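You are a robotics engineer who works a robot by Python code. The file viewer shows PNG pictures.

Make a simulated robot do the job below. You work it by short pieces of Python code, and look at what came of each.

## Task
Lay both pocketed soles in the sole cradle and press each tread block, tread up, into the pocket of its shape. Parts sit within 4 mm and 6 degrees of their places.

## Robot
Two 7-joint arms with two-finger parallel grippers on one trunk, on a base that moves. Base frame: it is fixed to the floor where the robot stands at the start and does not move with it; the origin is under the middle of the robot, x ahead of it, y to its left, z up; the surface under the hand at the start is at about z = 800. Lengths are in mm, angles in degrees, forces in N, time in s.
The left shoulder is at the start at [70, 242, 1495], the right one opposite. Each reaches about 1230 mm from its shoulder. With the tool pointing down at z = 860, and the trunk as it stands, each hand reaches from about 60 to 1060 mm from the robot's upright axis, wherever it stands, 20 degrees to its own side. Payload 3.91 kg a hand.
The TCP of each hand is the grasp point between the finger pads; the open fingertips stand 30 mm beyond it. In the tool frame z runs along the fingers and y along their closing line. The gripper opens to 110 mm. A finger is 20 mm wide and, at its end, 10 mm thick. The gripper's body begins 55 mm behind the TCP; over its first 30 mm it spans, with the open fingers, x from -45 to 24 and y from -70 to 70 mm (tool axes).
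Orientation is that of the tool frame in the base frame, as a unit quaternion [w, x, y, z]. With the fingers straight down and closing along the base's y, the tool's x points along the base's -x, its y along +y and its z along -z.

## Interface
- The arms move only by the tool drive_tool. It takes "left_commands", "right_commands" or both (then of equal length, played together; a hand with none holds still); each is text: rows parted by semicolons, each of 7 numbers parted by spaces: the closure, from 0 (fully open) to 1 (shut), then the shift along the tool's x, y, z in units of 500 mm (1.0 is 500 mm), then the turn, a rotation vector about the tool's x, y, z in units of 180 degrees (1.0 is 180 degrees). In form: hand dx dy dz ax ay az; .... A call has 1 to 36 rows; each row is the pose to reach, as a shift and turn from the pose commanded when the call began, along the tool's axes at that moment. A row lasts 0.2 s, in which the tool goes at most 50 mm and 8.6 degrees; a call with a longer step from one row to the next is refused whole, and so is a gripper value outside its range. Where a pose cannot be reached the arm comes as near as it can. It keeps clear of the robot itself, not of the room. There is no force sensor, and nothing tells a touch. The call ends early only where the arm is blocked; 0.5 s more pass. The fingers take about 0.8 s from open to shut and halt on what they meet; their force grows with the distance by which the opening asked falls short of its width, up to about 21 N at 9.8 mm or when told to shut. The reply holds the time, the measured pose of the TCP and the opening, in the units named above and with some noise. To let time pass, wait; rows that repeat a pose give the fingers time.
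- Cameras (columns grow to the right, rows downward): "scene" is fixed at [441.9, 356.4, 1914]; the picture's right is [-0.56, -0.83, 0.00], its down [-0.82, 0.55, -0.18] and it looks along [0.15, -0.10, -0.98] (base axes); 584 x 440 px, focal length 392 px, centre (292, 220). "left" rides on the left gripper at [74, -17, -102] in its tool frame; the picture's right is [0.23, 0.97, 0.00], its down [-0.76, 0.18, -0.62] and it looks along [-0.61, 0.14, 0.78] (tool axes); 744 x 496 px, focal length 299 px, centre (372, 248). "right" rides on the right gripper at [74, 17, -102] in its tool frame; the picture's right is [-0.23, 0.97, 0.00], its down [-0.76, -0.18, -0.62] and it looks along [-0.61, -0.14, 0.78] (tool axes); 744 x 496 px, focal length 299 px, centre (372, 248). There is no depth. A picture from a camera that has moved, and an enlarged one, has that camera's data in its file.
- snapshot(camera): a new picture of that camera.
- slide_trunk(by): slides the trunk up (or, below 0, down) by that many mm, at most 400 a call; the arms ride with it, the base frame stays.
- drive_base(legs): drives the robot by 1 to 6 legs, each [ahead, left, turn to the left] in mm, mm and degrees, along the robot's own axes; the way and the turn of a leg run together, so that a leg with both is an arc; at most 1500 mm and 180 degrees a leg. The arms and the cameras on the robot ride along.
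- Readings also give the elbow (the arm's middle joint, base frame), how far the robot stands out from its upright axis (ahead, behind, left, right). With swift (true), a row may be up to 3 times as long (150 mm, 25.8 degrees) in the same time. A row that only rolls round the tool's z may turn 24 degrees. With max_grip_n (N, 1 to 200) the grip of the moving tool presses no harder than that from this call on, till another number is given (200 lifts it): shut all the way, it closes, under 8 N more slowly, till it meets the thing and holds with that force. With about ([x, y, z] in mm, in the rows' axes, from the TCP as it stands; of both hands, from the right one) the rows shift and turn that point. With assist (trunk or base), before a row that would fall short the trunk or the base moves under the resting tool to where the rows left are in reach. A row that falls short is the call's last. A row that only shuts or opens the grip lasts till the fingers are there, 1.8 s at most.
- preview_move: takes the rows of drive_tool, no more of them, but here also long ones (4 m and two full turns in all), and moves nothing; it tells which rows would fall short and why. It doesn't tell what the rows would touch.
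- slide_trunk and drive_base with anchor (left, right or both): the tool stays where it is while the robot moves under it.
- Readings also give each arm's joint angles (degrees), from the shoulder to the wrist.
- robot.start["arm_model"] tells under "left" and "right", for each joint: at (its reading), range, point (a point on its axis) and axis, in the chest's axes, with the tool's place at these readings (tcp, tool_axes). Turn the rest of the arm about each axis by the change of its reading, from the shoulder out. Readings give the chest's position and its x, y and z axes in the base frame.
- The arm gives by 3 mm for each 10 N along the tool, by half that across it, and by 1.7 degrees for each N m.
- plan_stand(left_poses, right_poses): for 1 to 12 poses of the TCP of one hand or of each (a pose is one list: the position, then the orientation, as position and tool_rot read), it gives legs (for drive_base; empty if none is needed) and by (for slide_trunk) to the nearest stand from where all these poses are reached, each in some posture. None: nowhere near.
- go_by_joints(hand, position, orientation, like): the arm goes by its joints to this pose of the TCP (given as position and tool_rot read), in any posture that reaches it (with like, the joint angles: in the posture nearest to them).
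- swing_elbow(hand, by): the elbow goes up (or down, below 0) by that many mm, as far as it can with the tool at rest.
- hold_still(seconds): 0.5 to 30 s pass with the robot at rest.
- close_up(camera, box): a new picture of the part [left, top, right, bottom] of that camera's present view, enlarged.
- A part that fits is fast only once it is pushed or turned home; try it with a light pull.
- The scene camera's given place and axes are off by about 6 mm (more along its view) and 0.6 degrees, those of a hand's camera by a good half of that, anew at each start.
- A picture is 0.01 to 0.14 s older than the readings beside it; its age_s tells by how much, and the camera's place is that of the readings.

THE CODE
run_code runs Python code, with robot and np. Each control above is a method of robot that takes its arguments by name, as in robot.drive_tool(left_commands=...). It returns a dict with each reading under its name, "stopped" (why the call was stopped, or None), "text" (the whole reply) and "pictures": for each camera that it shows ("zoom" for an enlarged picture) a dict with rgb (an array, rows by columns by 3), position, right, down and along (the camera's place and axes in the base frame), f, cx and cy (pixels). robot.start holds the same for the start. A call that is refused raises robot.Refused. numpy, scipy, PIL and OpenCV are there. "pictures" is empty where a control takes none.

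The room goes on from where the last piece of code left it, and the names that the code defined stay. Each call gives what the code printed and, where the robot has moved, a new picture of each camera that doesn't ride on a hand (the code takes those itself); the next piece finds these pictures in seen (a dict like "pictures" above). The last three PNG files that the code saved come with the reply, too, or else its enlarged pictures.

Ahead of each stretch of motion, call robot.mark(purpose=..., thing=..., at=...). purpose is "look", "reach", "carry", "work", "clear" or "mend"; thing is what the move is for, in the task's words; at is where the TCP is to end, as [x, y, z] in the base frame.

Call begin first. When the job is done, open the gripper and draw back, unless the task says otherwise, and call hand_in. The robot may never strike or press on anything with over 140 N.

Request:
begin()

```text
The code runs in /workdir/runs/start0.
t: 0.0
left_position: [666.6, 518.1, 1081.4]
left_tool_rot: [-0.001, 0.0, 1.0, 0.0]
left_opening: 110.2
left_joint angles: [26.5, 65.8, -35.3, 106.6, 67.1, -89.9, 29.2]
left_elbow: [207.4, 727.2, 1294.0]
right_position: [838.0, -123.4, 1041.4]
right_tool_rot: [-0.001, -0.001, 1.0, -0.001]
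right_opening: 110.1
right_joint angles: [31.1, 1.5, -14.1, 86.5, 9.5, -115.9, 15.7]
right_elbow: [378.7, -247.3, 1049.6]
trunk travel left (down, up): [-940.0, 0.0]
robot x, y, heading: [-0.5, 1.6, -0.1]
stands out: [900.0, 270.0, 827.0, 314.0]
chest position: [12.0, 5.2, 1494.5]
chest axes: [[1.0, 0.0, -0.0083], [0.0, 1.0, -0.0039], [0.0083, 0.0039, 1.0]]
at 0 s; pictures: scene
```

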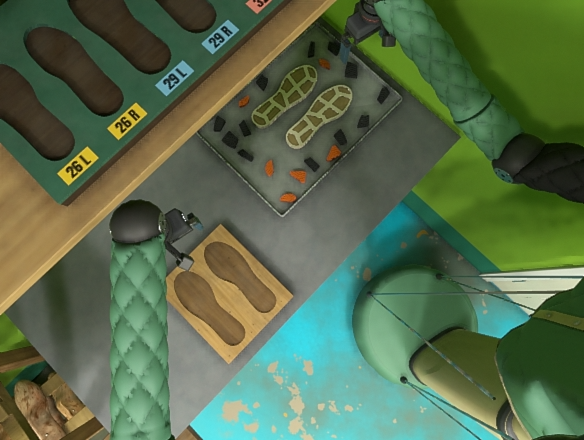

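```python
import numpy as np, cv2, json
from PIL import Image
print(robot.start.keys())
for k,v in robot.start.items():
    if k not in('pictures','text'): print(k, v)
for k,p in robot.start['pictures'].items():
    print(k,{a:b for a,b in p.items() if a!='rgb'})
def save(p,name):
    Image.fromarray(np.asarray(p['rgb']).astype(np.uint8)).save(name)
r=robot.close_up(camera='scene',box=[190,10,410,230]); z1=r['pictures']['zoom']; save(z1,'z_tray.png'); print({a:b for a,b in z1.items() if a!='rgb'}, z1['rgb'].shape)
r=robot.close_up(camera='scene',box=[155,215,305,370]); z2=r['pictures']['zoom']; save(z2,'z_cradle.png')
```

```text
dict_keys(['stopped', 'text', 't', 'left_position', 'left_tool_rot', 'left_opening', 'left_joint angles', 'left_elbow', 'right_position', 'right_tool_rot', 'right_opening', 'right_joint angles', 'right_elbow', 'trunk travel left (down, up)', 'robot x, y, heading', 'stands out', 'chest position', 'chest axes', 'pictures', 'arm_model'])
stopped None
t 0.0
left_position [666.6, 518.1, 1081.4]
left_tool_rot [-0.001, 0.0, 1.0, 0.0]
left_opening 110.2
left_joint angles [26.5, 65.8, -35.3, 106.6, 67.1, -89.9, 29.2]
left_elbow [207.4, 727.2, 1294.0]
right_position [838.0, -123.4, 1041.4]
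right_tool_rot [-0.001, -0.001, 1.0, -0.001]
right_opening 110.1
right_joint angles [31.1, 1.5, -14.1, 86.5, 9.5, -115.9, 15.7]
right_elbow [378.7, -247.3, 1049.6]
trunk travel left (down, up) [-940.0, 0.0]
robot x, y, heading [-0.5, 1.6, -0.1]
stands out [900.0, 270.0, 827.0, 314.0]
chest position [12.0, 5.2, 1494.5]
chest axes [[1.0, 0.0, -0.0083], [0.0, 1.0, -0.0039], [0.0083, 0.0039, 1.0]]
arm_model {'left': {'at': [26.46, 65.77, -35.27, 106.63, 67.11, -89.86, 29.16], 'range': [[-66.0, 170.0], [-23.0, 147.0], [-147.0, 147.0], [2.0, 144.0], [-164.0, 164.0], [-115.0, 115.0], [-172.0, 172.0]], 'point': [[57.5, 150.1, 1.8], [57.5, 236.7, 2.2], [87.7, 384.9, -56.6], [193.9, 721.9, -197.5], [350.2, 673.9, -210.3], [646.5, 508.2, -207.8], [647.3, 508.7, -262.8]], 'axis': [[0.0, -1.0, -0.0039], [0.8915, -0.0017, 0.453], [-0.1858, -0.9133, 0.3623], [-0.1775, -0.3314, -0.9266], [-0.8728, 0.488, -0.0073], [-0.4879, -0.8728, -0.014], [-0.0154, -0.0075, 0.9999]], 'slides': [False, False, False, False, False, False, False], 'tcp': [649.4, 509.7, -397.8], 'tool_axes': [[-0.9999, 0.0008, -0.0154], [0.0007, 1.0, 0.0075], [0.0154, 0.0075, -0.9999]]}, 'right': {'at': [31.12, 1.46, -14.11, 86.51, 9.49, -115.9, 15.66], 'range': [[-66.0, 170.0], [-23.0, 147.0], [-147.0, 147.0], [2.0, 144.0], [-164.0, 164.0], [-115.0, 115.0], [-172.0, 172.0]], 'point': [[57.5, -161.7, 0.6], [57.5, -248.3, 0.3], [142.5, -251.9, -137.9], [371.6, -251.3, -441.5], [526.4, -214.4, -402.2], [818.2, -132.9, -249.1], [819.1, -132.5, -304.1]], 'axis': [[0.0, -1.0, -0.0039], [-0.8517, 0.002, -0.524], [0.5238, -0.0222, -0.8516], [0.1948, -0.9701, 0.1451], [0.8596, 0.2401, 0.451], [0.2699, -0.9629, -0.002], [0.0148, 0.0062, -0.9999]], 'slides': [False, False, False, False, False, False, False], 'tcp': [821.1, -131.7,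 -439.1], 'tool_axes': [[-0.9999, 0.0001, -0.0148], [0.0, 1.0, 0.0062], [0.0148, 0.0062, -0.9999]]}}
scene {'position': array([ 441.9,  356.4, 1914. ]), 'right': array([-0.5594, -0.8289,  0.    ]), 'down': array([-0.8161,  0.5507, -0.1753]), 'along': array([ 0.1453, -0.0981, -0.9845]), 'f': 391.7, 'cx': 292.0, 'cy': 220.0, 'age_s': 0.031}
right {'position': array([ 763.5, -106.5, 1143.8]), 'right': array([ 0.2256,  0.9742, -0.0036]), 'down': array([ 0.7636, -0.1745,  0.6218]), 'along': array([ 0.605 , -0.143 , -0.7832]), 'f': 298.8, 'cx': 372.0, 'cy': 248.0, 'age_s': 0.029}
left {'position': array([ 593.3,  501.6, 1182. ]), 'right': array([-2.277e-01,  9.737e-01, -5.000e-04]), 'down': array([0.763 , 0.1787, 0.6211]), 'along': array([ 0.6049,  0.1411, -0.7837]), 'f': 298.8, 'cx': 372.0, 'cy': 248.0, 'age_s': 0.045}
{'position': array([ 441.9,  356.4, 1914. ]), 'right': array([-0.5594, -0.8289,  0.    ]), 'down': array([-0.8161,  0.5507, -0.1753]), 'along': array([ 0.1453, -0.0981, -0.9845]), 'f': 783.5, 'cx': 276.0, 'cy': 420.0, 'age_s': 0.031} (440, 584, 3)
at 0 s; pictures: z_tray.png, z_cradle.png
```

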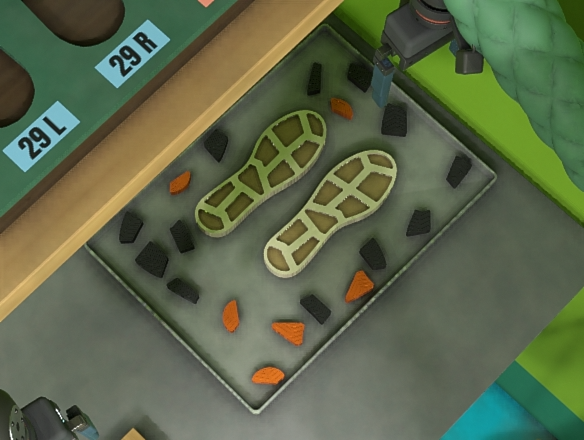

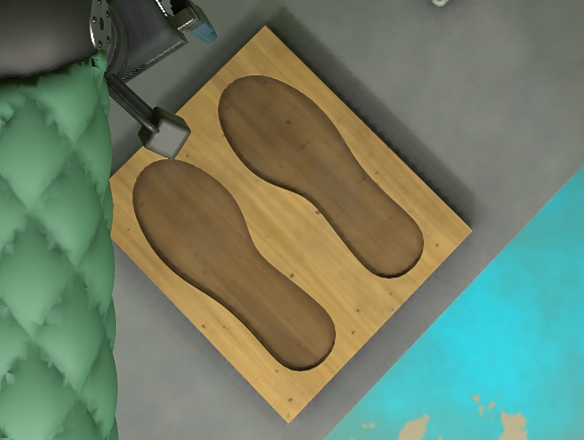

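```python
l0=robot.snapshot(camera='left')['pictures']['left']; save(l0,'l0.png')
r0=robot.snapshot(camera='right')['pictures']['right']; save(r0,'r0.png')
print({a:b for a,b in l0.items() if a!='rgb'});print({a:b for a,b in r0.items() if a!='rgb'})
```

```text
{'position': array([ 593.3,  501.6, 1182. ]), 'right': array([-2.277e-01,  9.737e-01, -5.000e-04]), 'down': array([0.763 , 0.1787, 0.6211]), 'along': array([ 0.6049,  0.1411, -0.7837]), 'f': 298.8, 'cx': 372.0, 'cy': 248.0, 'age_s': 0.045}
{'position': array([ 763.5, -106.5, 1143.8]), 'right': array([ 0.2256,  0.9742, -0.0036]), 'down': array([ 0.7636, -0.1745,  0.6218]), 'along': array([ 0.605 , -0.143 , -0.7832]), 'f': 298.8, 'cx': 372.0, 'cy': 248.0, 'age_s': 0.029}
at 0 s; pictures: l0.png, r0.png
```

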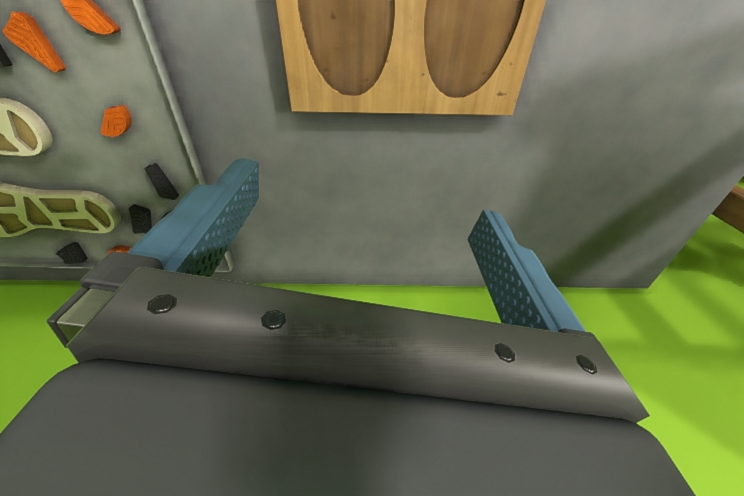

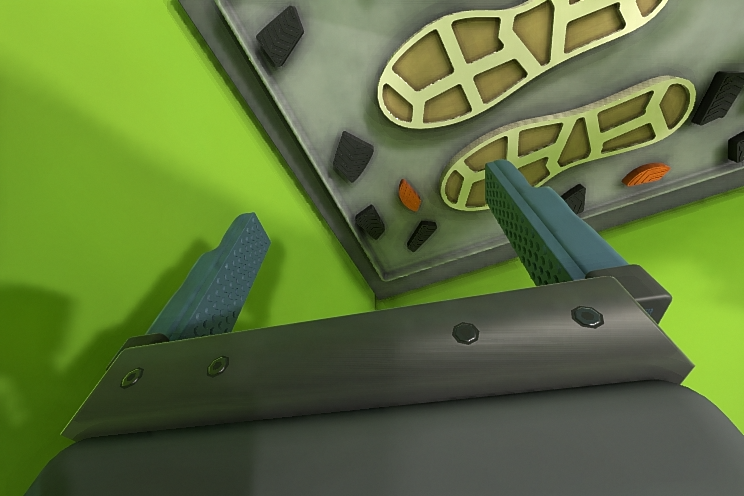

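```python
def cam(p): return dict(rgb=np.asarray(p['rgb']).astype(np.uint8),pos=np.array(p['position'],float),R=np.array([p['right'],p['down'],p['along']],float),f=p['f'],cx=p['cx'],cy=p['cy'])
def proj(c,P):
    q=(np.asarray(P,float)-c['pos'])@c['R'].T
    return np.stack([c['cx']+c['f']*q[...,0]/q[...,2],c['cy']+c['f']*q[...,1]/q[...,2]],-1)
def ray(c,uv):
    uv=np.asarray(uv,float)
    d=np.stack([(uv[...,0]-c['cx'])/c['f'],(uv[...,1]-c['cy'])/c['f'],np.ones(uv.shape[:-1])],-1)@np.linalg.inv(c['R']).T
    return d
def back(c,uv,z):
    d=ray(c,uv); t=(z-c['pos'][2])/d[...,2]
    return c['pos']+d*t[...,None]
def tiles(camera,box,W,H,zoom=6,ov=0.15):
    w=W/zoom;h=H/zoom; out=[]
    nx=max(1,int(np.ceil((box[2]-box[0]-w*ov)/(w*(1-ov))))); ny=max(1,int(np.ceil((box[3]-box[1]-h*ov)/(h*(1-ov)))))
    for x in np.linspace(box[0],max(box[0],box[2]-w),nx):
        for y in np.linspace(box[1],max(box[1],box[3]-h),ny):
            out.append(cam(robot.close_up(camera=camera,box=[int(x),int(y),int(x)+int(np.ceil(w)),int(y)+int(np.ceil(h))])['pictures']['zoom']))
    return out
def ortho(cs,x0,x1,y0,y1,z,s):
    # picture: up=+x, left=+y ; s px/mm
    xs=x1-(np.arange(int((x1-x0)*s))+.5)/s; ys=y1-(np.arange(int((y1-y0)*s))+.5)/s
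    X,Y=np.meshgrid(xs,ys,indexing='ij'); P=np.stack([X,Y,np.full_like(X,z)],-1)
    acc=np.zeros(X.shape+(3,));ws=np.zeros(X.shape)
    for c in cs:
        uv=proj(c,P).astype(np.float32); H,W=c['rgb'].shape[:2]
        u=uv[...,0]-.5; v=uv[...,1]-.5
        w=np.clip(np.minimum(np.minimum(u,W-1-u),np.minimum(v,H-1-v)),0,40)
        w=w*(((P-c['pos'])@c['R'][2])>0)
        im=cv2.remap(c['rgb'],u,v,cv2.INTER_CUBIC)
        acc+=im*w[...,None]; ws+=w
    return (acc/np.maximum(ws,1e-6)[...,None]).astype(np.uint8)
T0=tiles('scene',[190,10,410,225],584,440)
C0=tiles('scene',[160,215,300,370],584,440)
print(len(T0),len(C0),T0[0]['f'],T0[0]['rgb'].shape)
S0=cam(robot.start['pictures']['scene']);L0=cam(l0);R0=cam(r0)
for uv in [(283,215),(402,97),(197,130),(352,22),(221,224),(293,296),(229,363)]:
    print(uv,back(S0,uv,810).round())
o=ortho(T0,580,1040,-220,300,815,2.5); Image.fromarray(o).save('o_tray.png')
o=ortho(C0,380,780,320,660,825,2.5); Image.fromarray(o).save('o_cradle.png')
```

```text
12 6 2329.2 (440, 584, 3)
(283, 215) [631. 260. 810.]
(402, 97) [ 732. -242.  810.]
(197, 130) [990. 329. 810.]
(352, 22) [1024. -264.  810.]
(221, 224) [709. 421. 810.]
(293, 296) [426. 364. 810.]
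(229, 363) [376. 605. 810.]
at 0 s; pictures: o_tray.png, o_cradle.png
```

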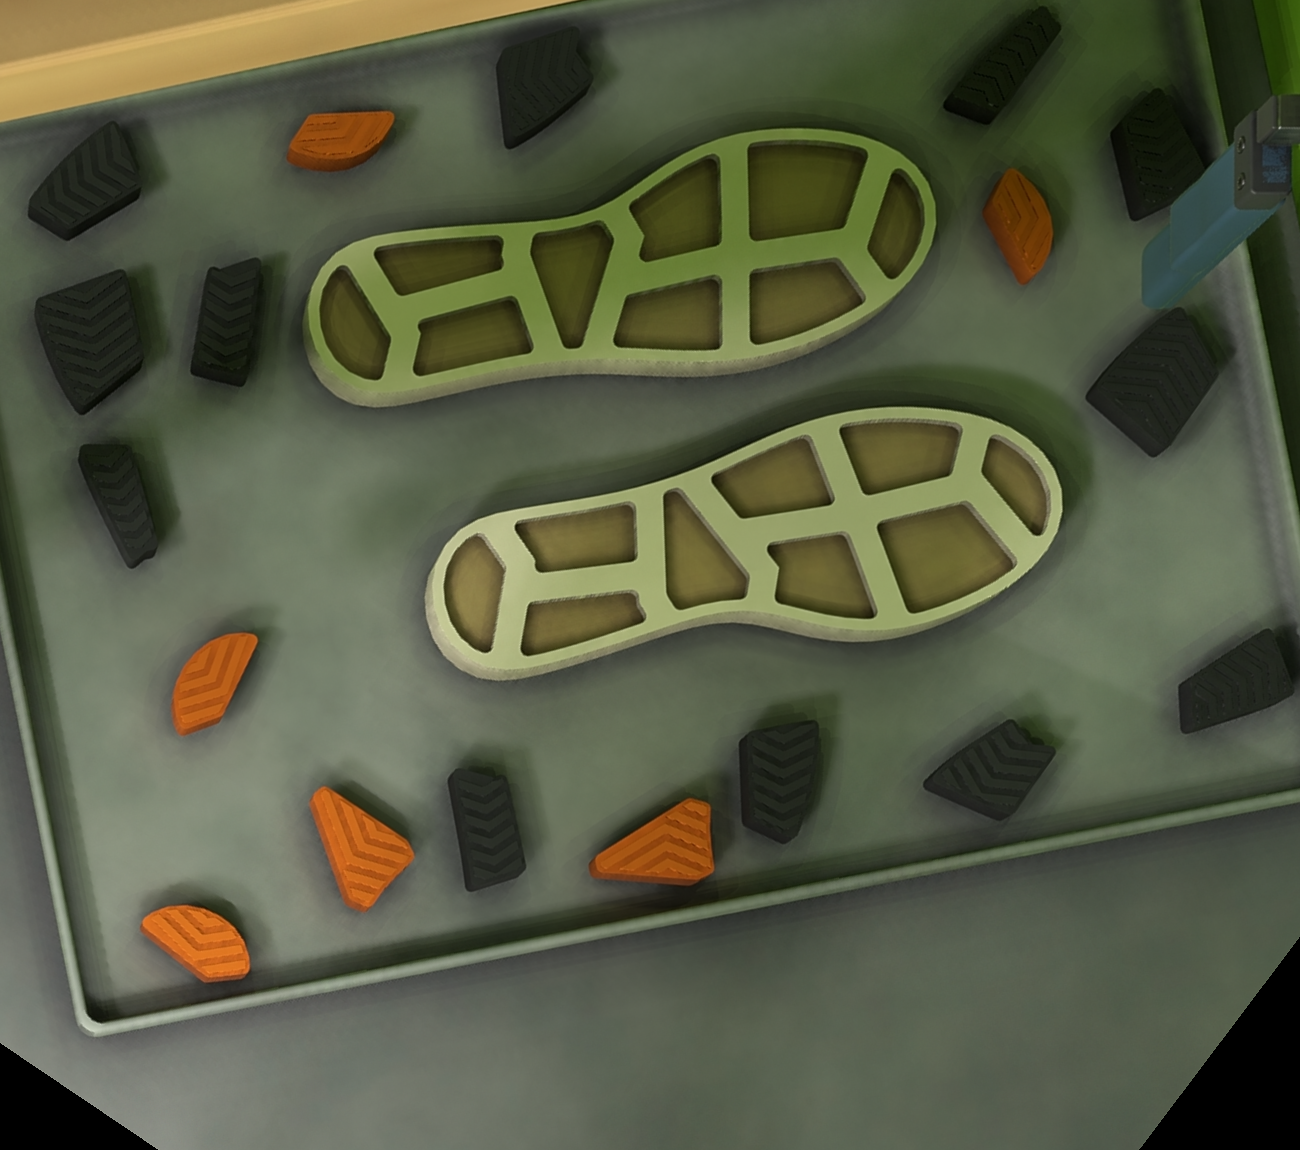

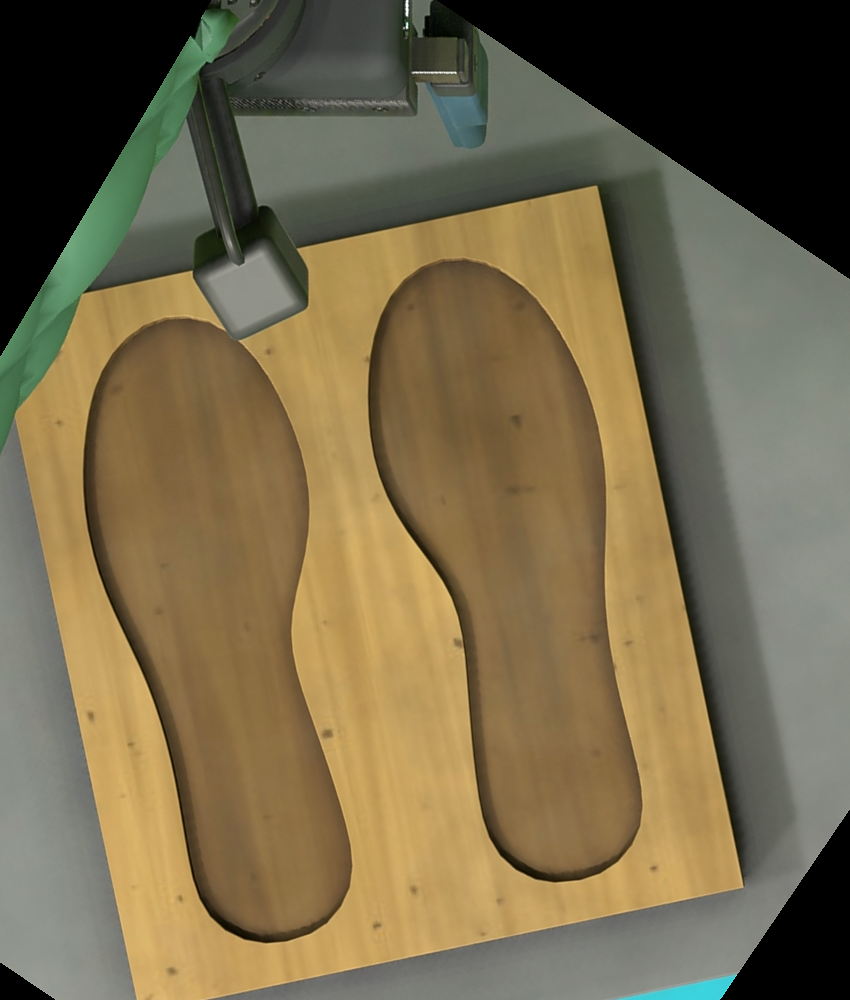

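```python
r=robot.close_up(camera='scene',box=[0,0,292,220]); save(r['pictures']['zoom'],'a.png')
r=robot.close_up(camera='scene',box=[0,170,220,336]); save(r['pictures']['zoom'],'b.png')
r=robot.close_up(camera='scene',box=[280,0,440,120]); save(r['pictures']['zoom'],'c.png')
```

```text
at 0 s; pictures: a.png, b.png, c.png
```

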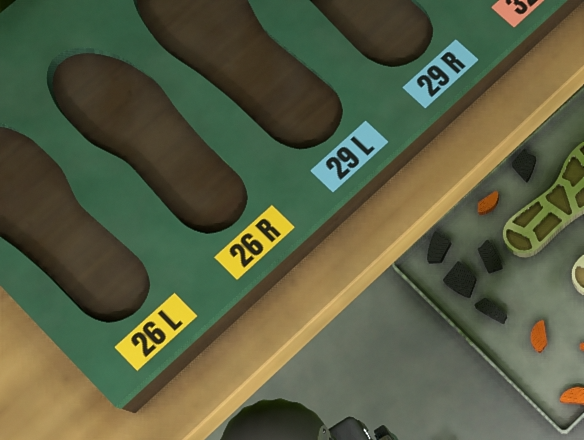

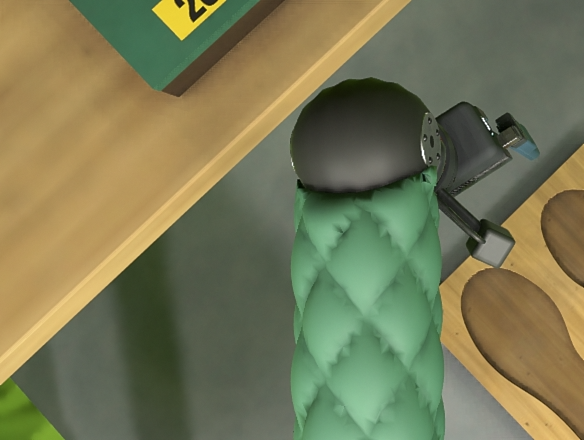

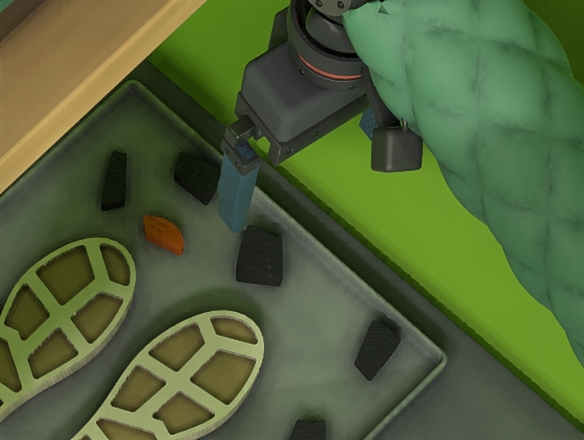

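```python
edge=[(0,312),(155,170),(197,132),(337,0)]
ims=[]
for c in (L0,R0):
    im=c['rgb'].copy()
    for h,col in [(1000,(255,0,0)),(1050,(255,128,0)),(1100,(255,255,0)),(1130,(0,255,255)),(1160,(255,0,255))]:
        a=back(S0,edge[0],h);b=back(S0,edge[-1],h)
        if c is L0: print(h,a.round(),b.round())
        n=np.array([-(b-a)[1],(b-a)[0],0]);n/=np.linalg.norm(n)
        for off in (0,100,200):
          for t in np.linspace(0,1,80):
            P=a+(b-a)*t+n*off
            if (P-c['pos'])@c['R'][2]>10:
                u,v=proj(c,P); cv2.circle(im,(int(u),int(v)),2 if off==0 else 1,col,-1)
    ims.append(im)
Image.fromarray(np.vstack(ims)).save('a.png')
RT0=tiles('right',[200,0,744,300],744,496,zoom=4)
LT0=tiles('left',[0,0,560,290],744,496,zoom=4)
print(len(RT0),len(LT0))
o=ortho(RT0,700,1080,-280,220,815,2.5); Image.fromarray(o).save('b.png')
o=ortho(LT0,580,1040,80,680,815,2.2); Image.fromarray(o).save('c.png')
```

```text
1000 [ 772.  935. 1000.] [ 998. -162. 1000.]
1050 [ 754.  903. 1050.] [ 968. -134. 1050.]
1100 [ 736.  872. 1100.] [ 937. -105. 1100.]
1130 [ 725.  853. 1130.] [ 919.  -88. 1130.]
1160 [ 714.  834. 1160.] [ 901.  -71. 1160.]
12 12
at 0 s; pictures: a.png, b.png, c.png
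```

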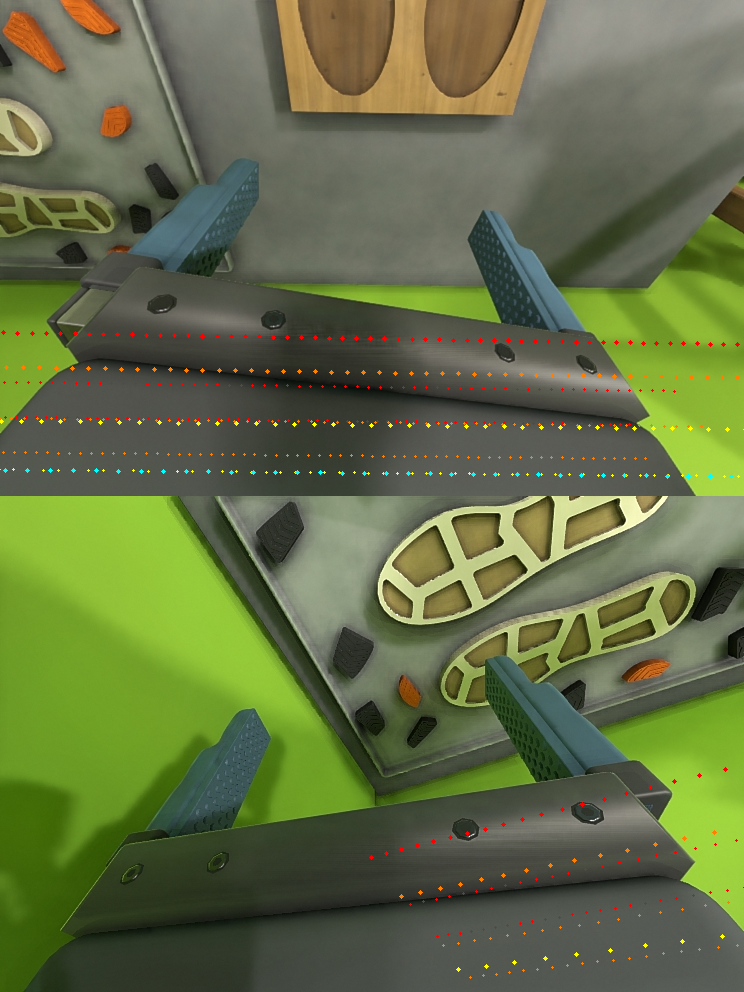

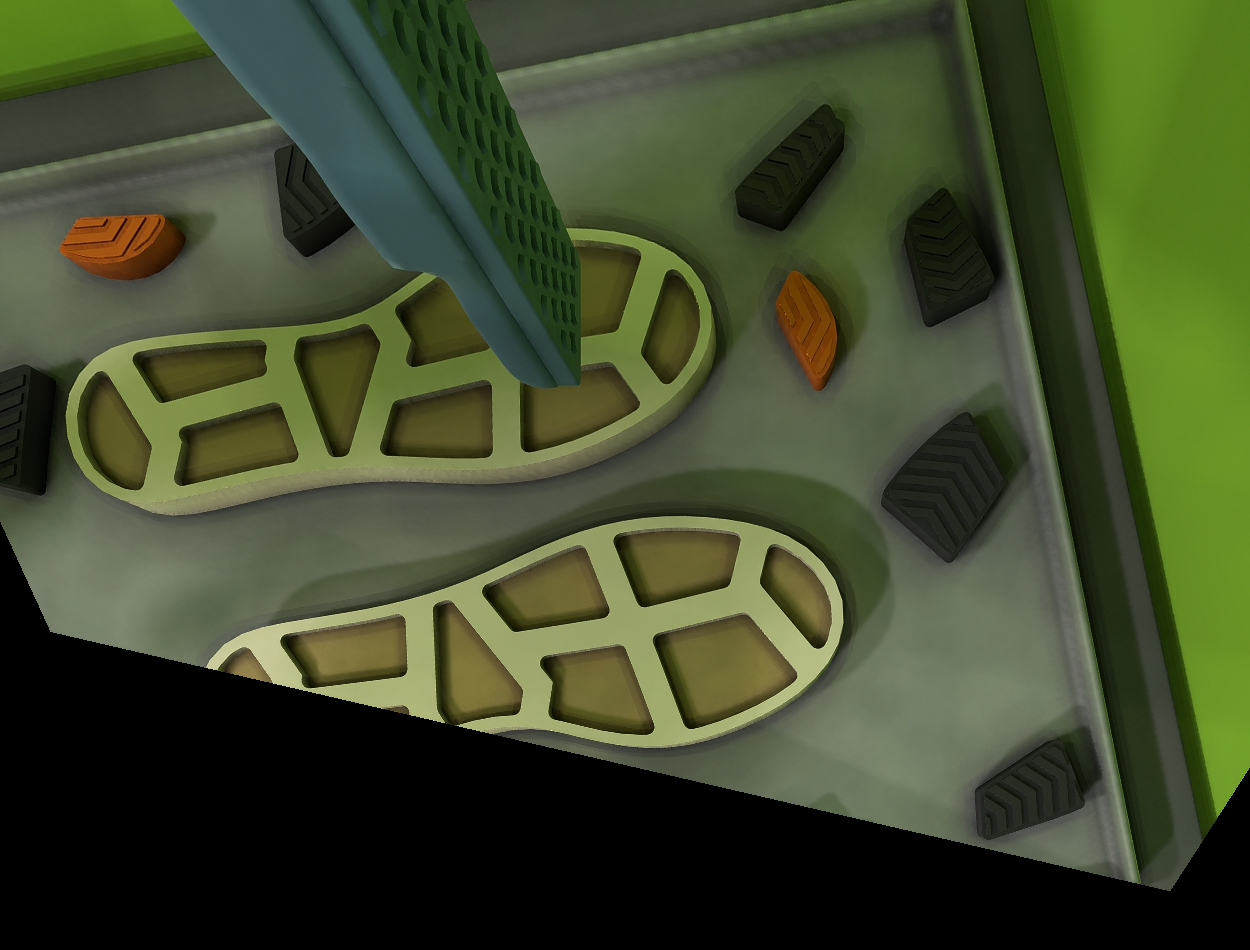

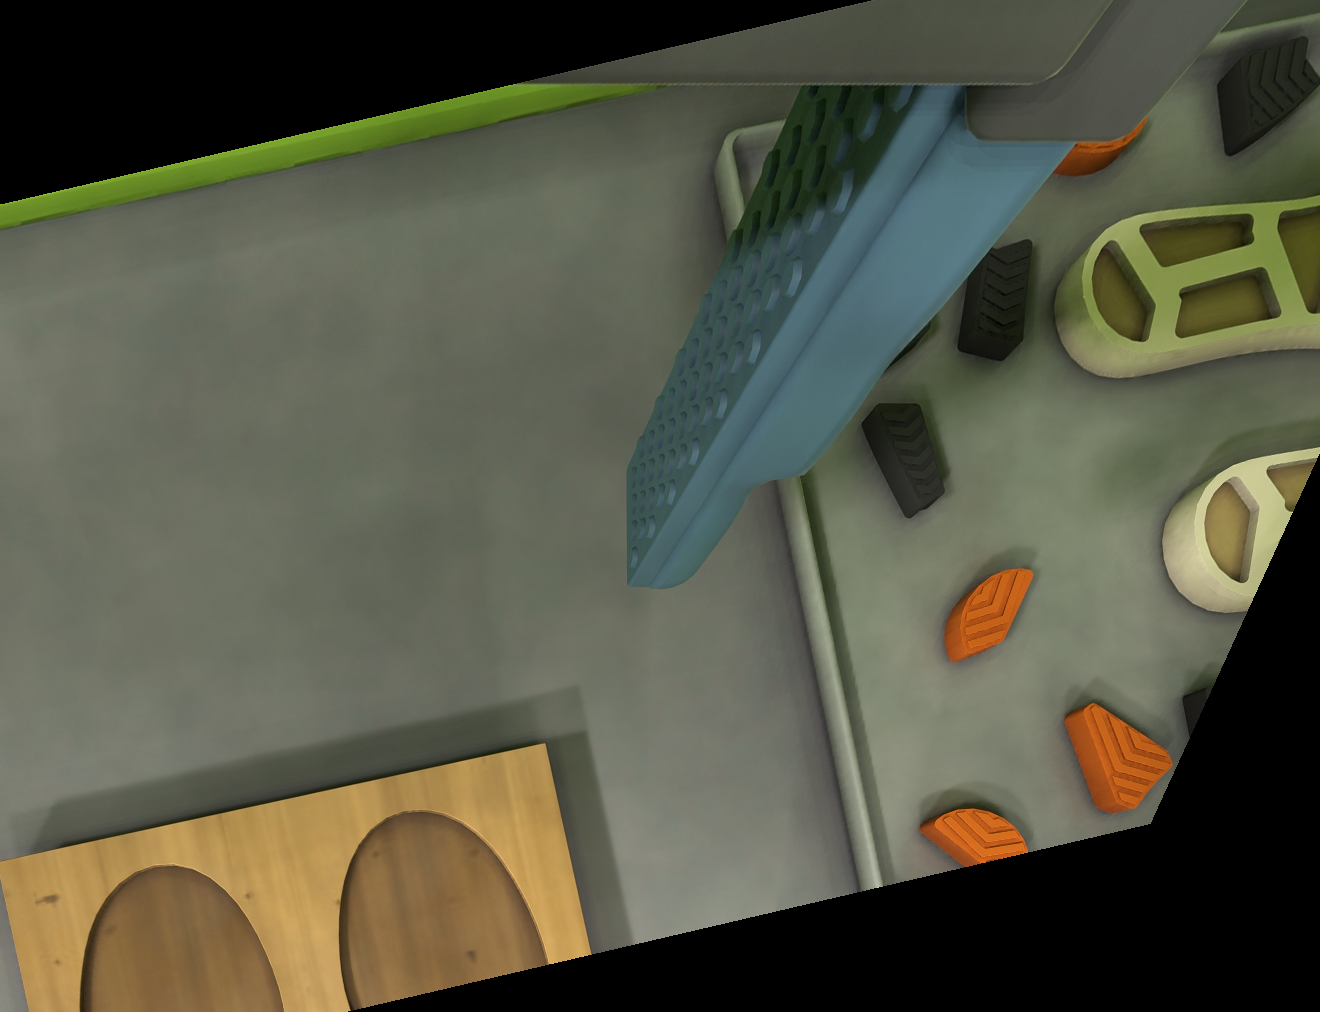

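```python
from scipy.spatial.transform import Rotation as Rot
def q2R(q): return Rot.from_quat([q[1],q[2],q[3],q[0]]).as_matrix()
def R2q(R):
    q=Rot.from_matrix(R).as_quat(); return [q[3],q[0],q[1],q[2]]
r=robot.snapshot(camera='left'); print(r.keys()); print(r['text'])
A=[]
for i in range(8):
    r=robot.snapshot(camera='left'); p=r['pictures']['left']
    print(p['position'],p['right'],p['along'],r.get('left_position'),r.get('left_tool_rot'),r.get('t'))
def tipview(hand,boxes,TP,TR,op):
    ims=[]
    for b in boxes:
        c=cam(robot.close_up(camera=hand,box=b)['pictures']['zoom']); im=c['rgb'].copy()
        for sy in (-1,1):
            for sx in (-1,1):
                for dy in (0,10):
                    P=TP+TR@np.array([10*sx,sy*(op/2+dy),30]); u,v=proj(c,P); cv2.circle(im,(int(u),int(v)),3,(255,0,0) if dy==0 else (255,255,0),-1)
        ims.append(im)
    return np.hstack(ims)
st=robot.start
a=tipview('left',[[180,140,304,223],[440,190,564,273]],np.array(st['left_position']),q2R(st['left_tool_rot']),110.2)
b=tipview('right',[[180,190,304,273],[450,140,574,223]],np.array(st['right_position']),q2R(st['right_tool_rot']),110.2)
Image.fromarray(np.vstack([a,b])).save('a.png')
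```

```text
dict_keys(['stopped', 'text', 'taken', 'pictures'])
taken
[ 593.3  501.6 1182. ] [-2.277e-01  9.737e-01 -5.000e-04] [ 0.6049  0.1411 -0.7837] None None None
[ 593.3  501.6 1182. ] [-2.277e-01  9.737e-01 -5.000e-04] [ 0.6049  0.1411 -0.7837] None None None
[ 593.3  501.6 1182. ] [-2.277e-01  9.737e-01 -5.000e-04] [ 0.6049  0.1411 -0.7837] None None None
[ 593.3  501.6 1182. ] [-2.277e-01  9.737e-01 -5.000e-04] [ 0.6049  0.1411 -0.7837] None None None
[ 593.3  501.6 1182. ] [-2.277e-01  9.737e-01 -5.000e-04] [ 0.6049  0.1411 -0.7837] None None None
[ 593.3  501.6 1182. ] [-2.277e-01  9.737e-01 -5.000e-04] [ 0.6049  0.1411 -0.7837] None None None
[ 593.3  501.6 1182. ] [-2.277e-01  9.737e-01 -5.000e-04] [ 0.6049  0.1411 -0.7837] None None None
[ 593.3  501.6 1182. ] [-2.277e-01  9.737e-01 -5.000e-04] [ 0.6049  0.1411 -0.7837] None None None
at 0 s; pictures: a.png
```

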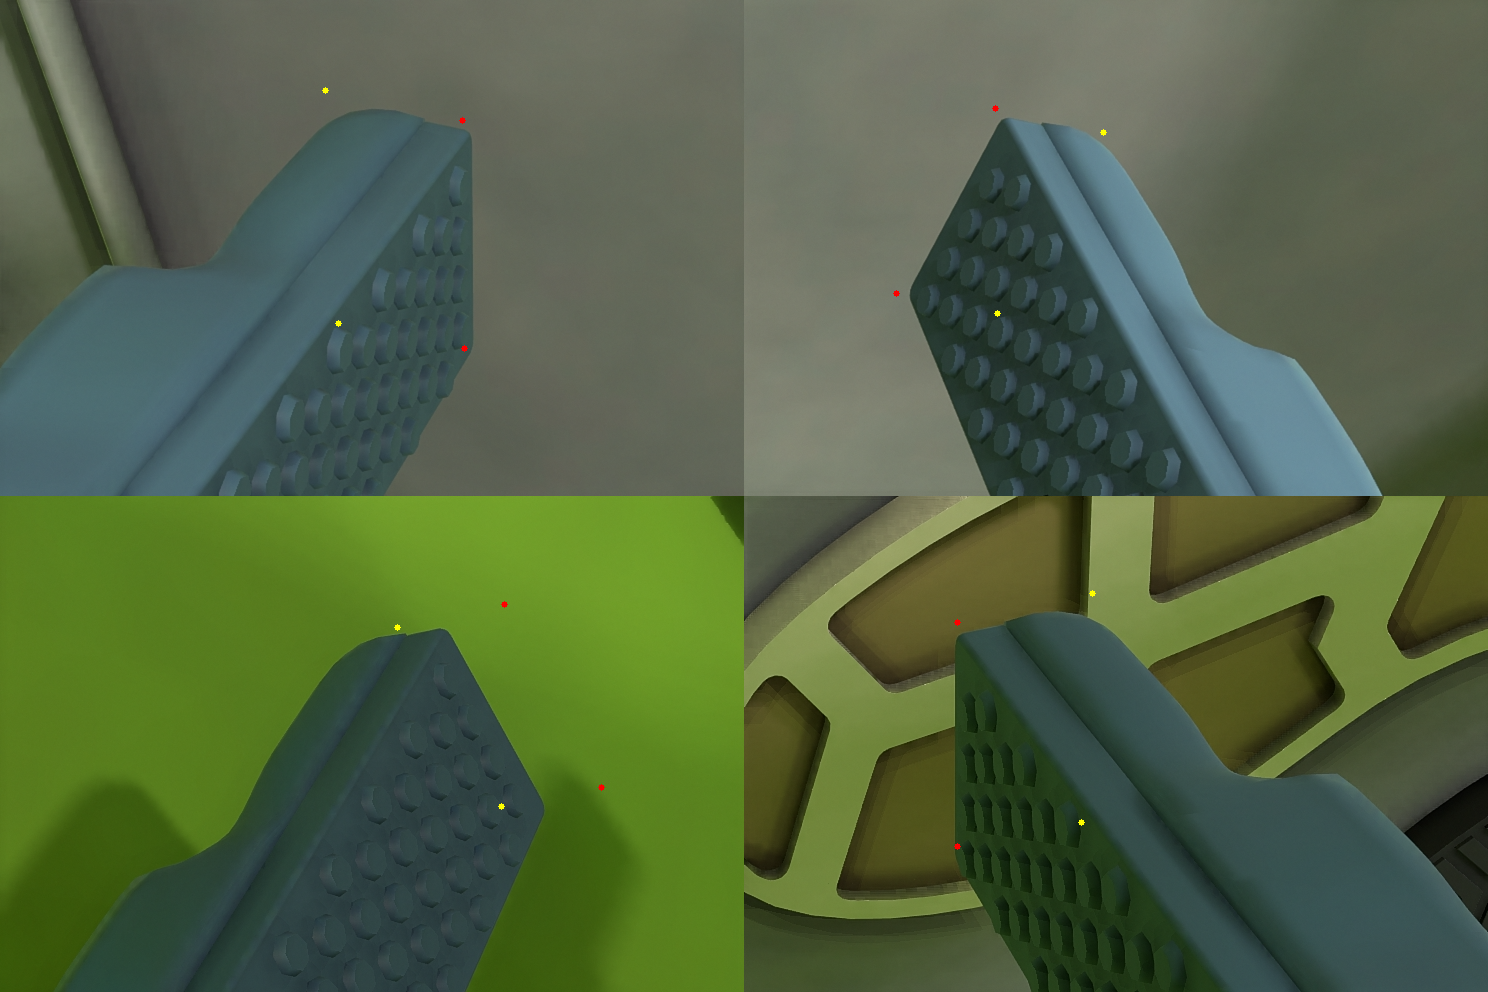

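```python
import time
for uv in [(460,137),(402,200),(190,425),(10,305),(100,425),(415,262),(352,325),(415,390),(478,325)]:
    print(uv,back(S0,uv,800).round(), back(S0,uv,250).round())
t=time.time(); RT6=tiles('right',[340,0,744,260],744,496,zoom=6); print(len(RT6),time.time()-t)
LT6=tiles('left',[0,0,560,290],744,496,zoom=6); print(len(LT6),time.time()-t)
o=ortho(T0,750,1000,-140,200,818,4); Image.fromarray(o).save('a.png')
D=[0,0,1,0]
print(robot.plan_stand(left_poses=[[1014,-100,835]+D,[768,-195,835]+D,[968,265,835]+D,[430,560,850]+D,[660,440,850]+D])['text'])
```

```text
(460, 137) [ 534. -314.  800.] [ 579. -645.  250.]
(402, 200) [476. -54. 800.] [ 493. -256.  250.]
(190, 425) [301. 777. 800.] [231. 984. 250.]
(10, 305) [ 846. 1030.  800.] [1045. 1362.  250.]
(100, 425) [434. 974. 800.] [ 430. 1279.  250.]
(415, 262) [311.  24. 800.] [ 246. -140.  250.]
(352, 325) [270. 273. 800.] [185. 232. 250.]
(415, 390) [ 38. 231. 800.] [-161.  169.  250.]
(478, 325) [ 76. -15. 800.] [-105. -199.  250.]
16 5.463931322097778
24 12.824398756027222
legs: [[225.0, -75.0, 0.0], [0.0, 0.0, -15.0]]
by: 0.0
at 0 s; pictures: scene, a.png
```

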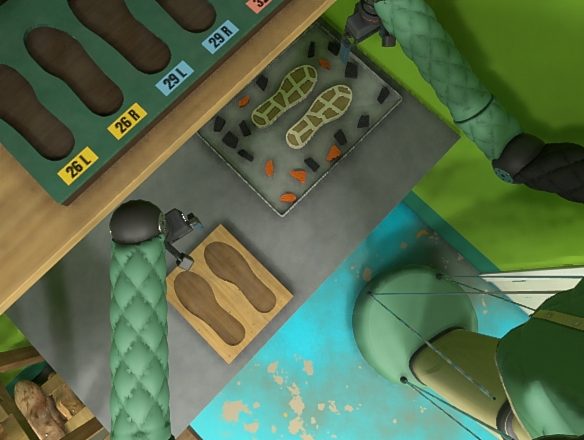

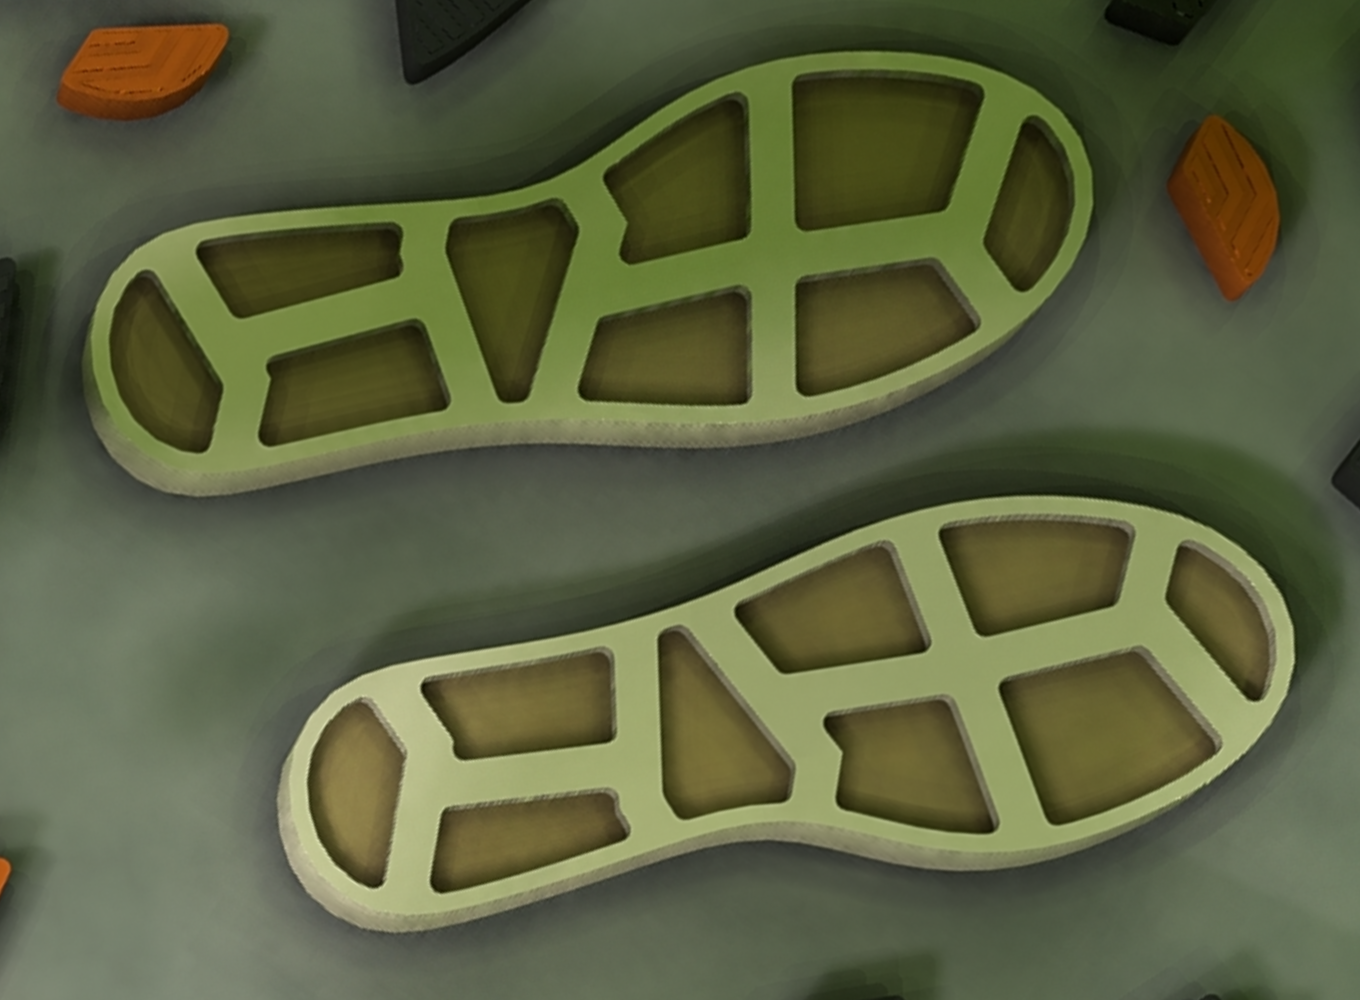

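```python
from scipy import ndimage as ndi
from scipy.optimize import least_squares
class Or:
    def __init__(s,cs,x0,x1,y0,y1,z,sc):
        s.cs=cs; s.x1=x1;s.y1=y1;s.z=z;s.s=sc; s.im=ortho(cs,x0,x1,y0,y1,z,sc)
    def w(s,cr):  # (col,row) pixel-centre index -> world xy
        cr=np.asarray(cr,float); return np.stack([s.x1-(cr[...,1]+.5)/s.s,s.y1-(cr[...,0]+.5)/s.s],-1)
    def p(s,xy):
        xy=np.asarray(xy,float); return np.stack([(s.y1-xy[...,1])*s.s-.5,(s.x1-xy[...,0])*s.s-.5],-1)
    def draw(s,im,xy,col,closed=True,th=1):
        cv2.polylines(im,[np.round(s.p(xy)*16).astype(np.int32)],closed,col,th,cv2.LINE_AA,4)
def topmask(o,ratio=0.82,rad=7):
    G=cv2.GaussianBlur(o.im[...,1].astype(np.float32),(0,0),0.25*o.s)
    k=int(rad*o.s)*2+1
    mx=cv2.GaussianBlur(cv2.dilate(G,cv2.getStructuringElement(cv2.MORPH_ELLIPSE,(k,k))),(0,0),o.s)
    return G/np.maximum(mx,1)
Os=Or(T0,750,1000,-140,200,818,6)
rt=topmask(Os,rad=18)
Image.fromarray((np.clip(rt,0,1)*255).astype(np.uint8)).resize((1360,1000)).save('a.png')
Image.fromarray(((rt>0.8)*255).astype(np.uint8)).resize((1360,1000)).save('b.png')
```

```text
at 0 s; pictures: a.png, b.png
```

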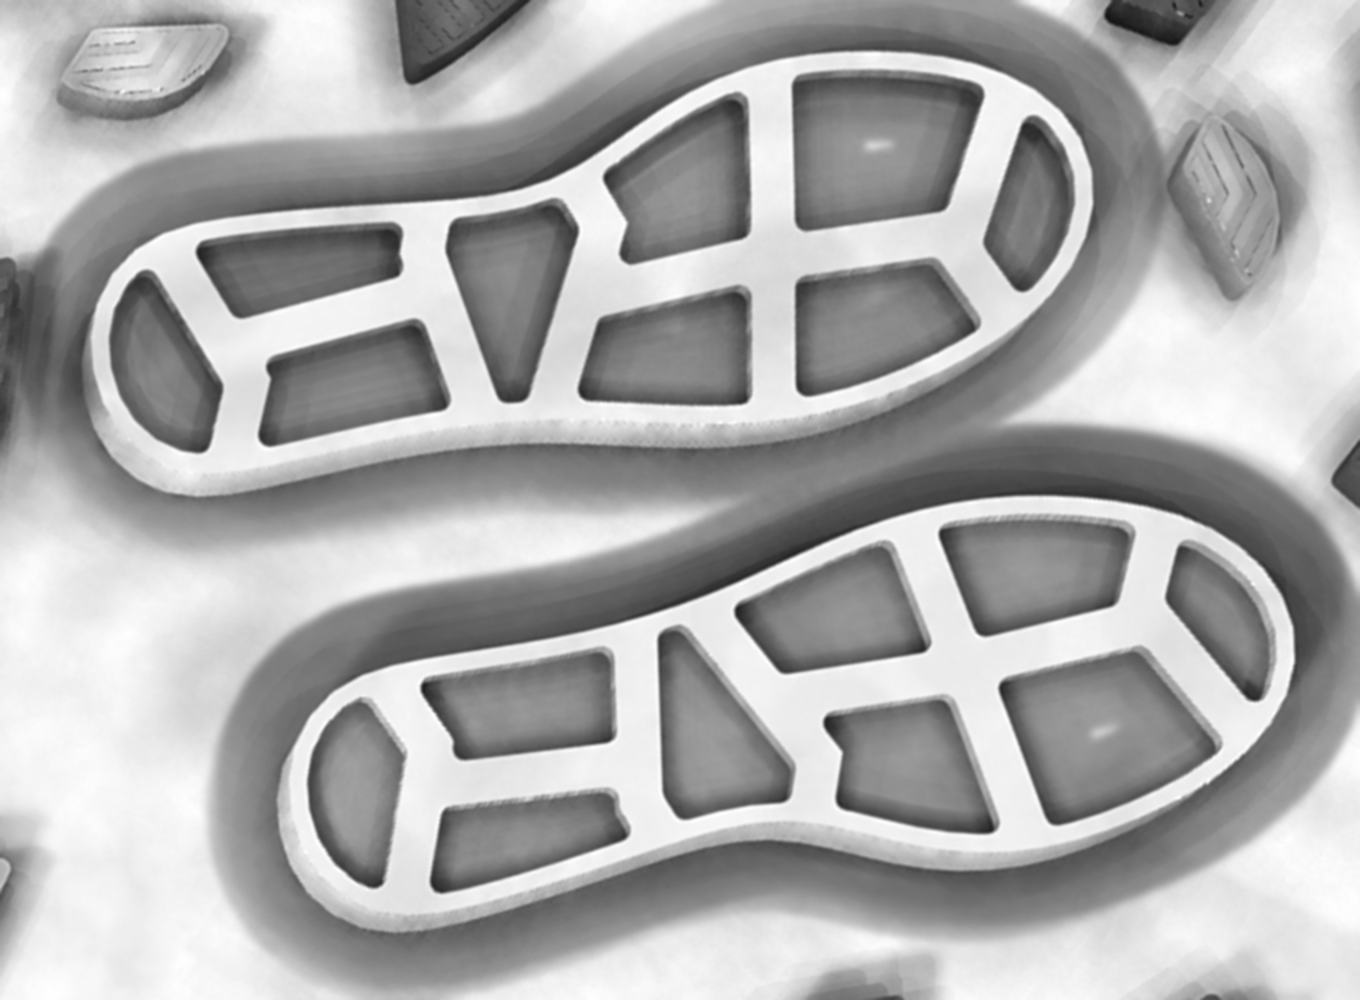

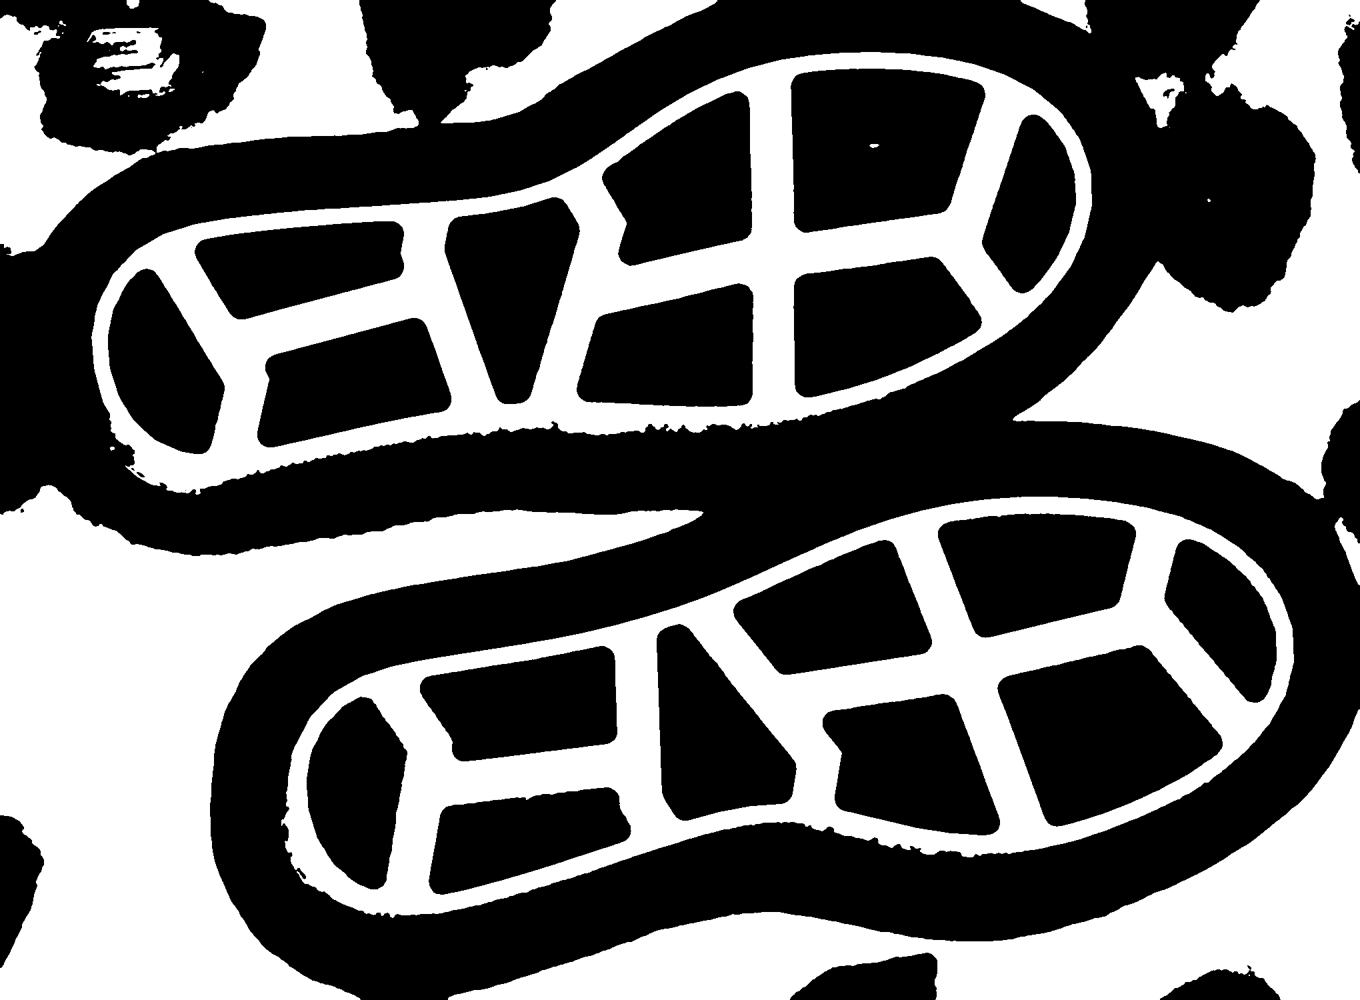

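```python
def resample(P,step=0.5,n=None):
    P=np.asarray(P,float); Q=np.vstack([P,P[:1]]); d=np.r_[0,np.cumsum(np.linalg.norm(np.diff(Q,axis=0),axis=1))]
    n=n or int(d[-1]/step); t=np.arange(n)*d[-1]/n
    return np.stack([np.interp(t,d,Q[:,0]),np.interp(t,d,Q[:,1])],-1)
def area_c(P):
    x,y=P[:,0],P[:,1];x2,y2=np.roll(x,-1),np.roll(y,-1);c=x*y2-x2*y;A=c.sum()/2
    return A,np.array([((x+x2)*c).sum(),((y+y2)*c).sum()])/(6*A)
def ccw(P): return P if area_c(P)[0]>0 else P[::-1].copy()
def normals(P):
    T=np.roll(P,-2,0)-np.roll(P,2,0);T/=np.linalg.norm(T,axis=1)[:,None]; return np.stack([T[:,1],-T[:,0]],-1)
def smooth(P,s): return ndi.gaussian_filter1d(P,s,axis=0,mode='wrap')
def blob(o,mask,seed):
    lab,n=ndi.label(mask); c,r=np.round(o.p(seed)).astype(int); l=lab[r,c]
    if l==0: return None
    m=ndi.binary_fill_holes(lab==l).astype(np.uint8)
    m=cv2.resize(m.astype(np.float32),None,fx=2,fy=2,interpolation=cv2.INTER_LINEAR)>0.5
    cs,_=cv2.findContours(m.astype(np.uint8),cv2.RETR_EXTERNAL,cv2.CHAIN_APPROX_NONE)
    cc=max(cs,key=len)[:,0,:].astype(float); cc=(cc+.5)/2-.5
    P=ccw(resample(smooth(o.w(cc),3),0.4)); return P+normals(P)*0.25/o.s
seedpx={'A':[(160,370),(300,265),(350,380),(510,280),(690,190),(680,350),(850,110),(870,320),(1035,200)],
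        'B':[(350,790),(520,835),(530,705),(720,750),(910,770),(830,610),(1090,770),(1030,570),(1225,620)]}
POCs={}
for k in 'AB':
    POCs[k]=[blob(Os,rt<0.84,Os.w(np.array(p)*1.5)) for p in seedpx[k]]
    print(k,[(round(area_c(P)[0]),area_c(P)[1].round(1).tolist()) for P in POCs[k]])
Orr=Or(RT6,750,1000,-140,200,818,6); rr=topmask(Orr,rad=18)
Ol=Or(LT6,750,1000,-140,200,818,6); rl=topmask(Ol,rad=18)
Image.fromarray(((rr>0.84)*255).astype(np.uint8)).resize((1360,1000)).save('a.png')
Image.fromarray(((rl>0.84)*255).astype(np.uint8)).resize((1360,1000)).save('b.png')
Image.fromarray(Ol.im).resize((1360,1000)).save('c.png')
```

```text
A [(884, [908.0, 159.3]), (903, [934.0, 125.1]), (1057, [904.0, 111.8]), (1115, [928.5, 71.8]), (1137, [954.0, 28.3]), (1106, [911.9, 31.4]), (1659, [963.9, -19.5]), (1190, [919.4, -18.8]), (687, [948.3, -57.9])]
B [(866, [802.3, 110.7]), (892, [791.0, 69.5]), (1053, [823.7, 68.1]), (1103, [815.8, 21.8]), (1131, [808.4, -27.9]), (1089, [846.5, -9.6]), (1652, [817.0, -76.1]), (1176, [858.1, -59.0]), (681, [845.8, -106.0])]
at 0 s; pictures: a.png, b.png, c.png
```

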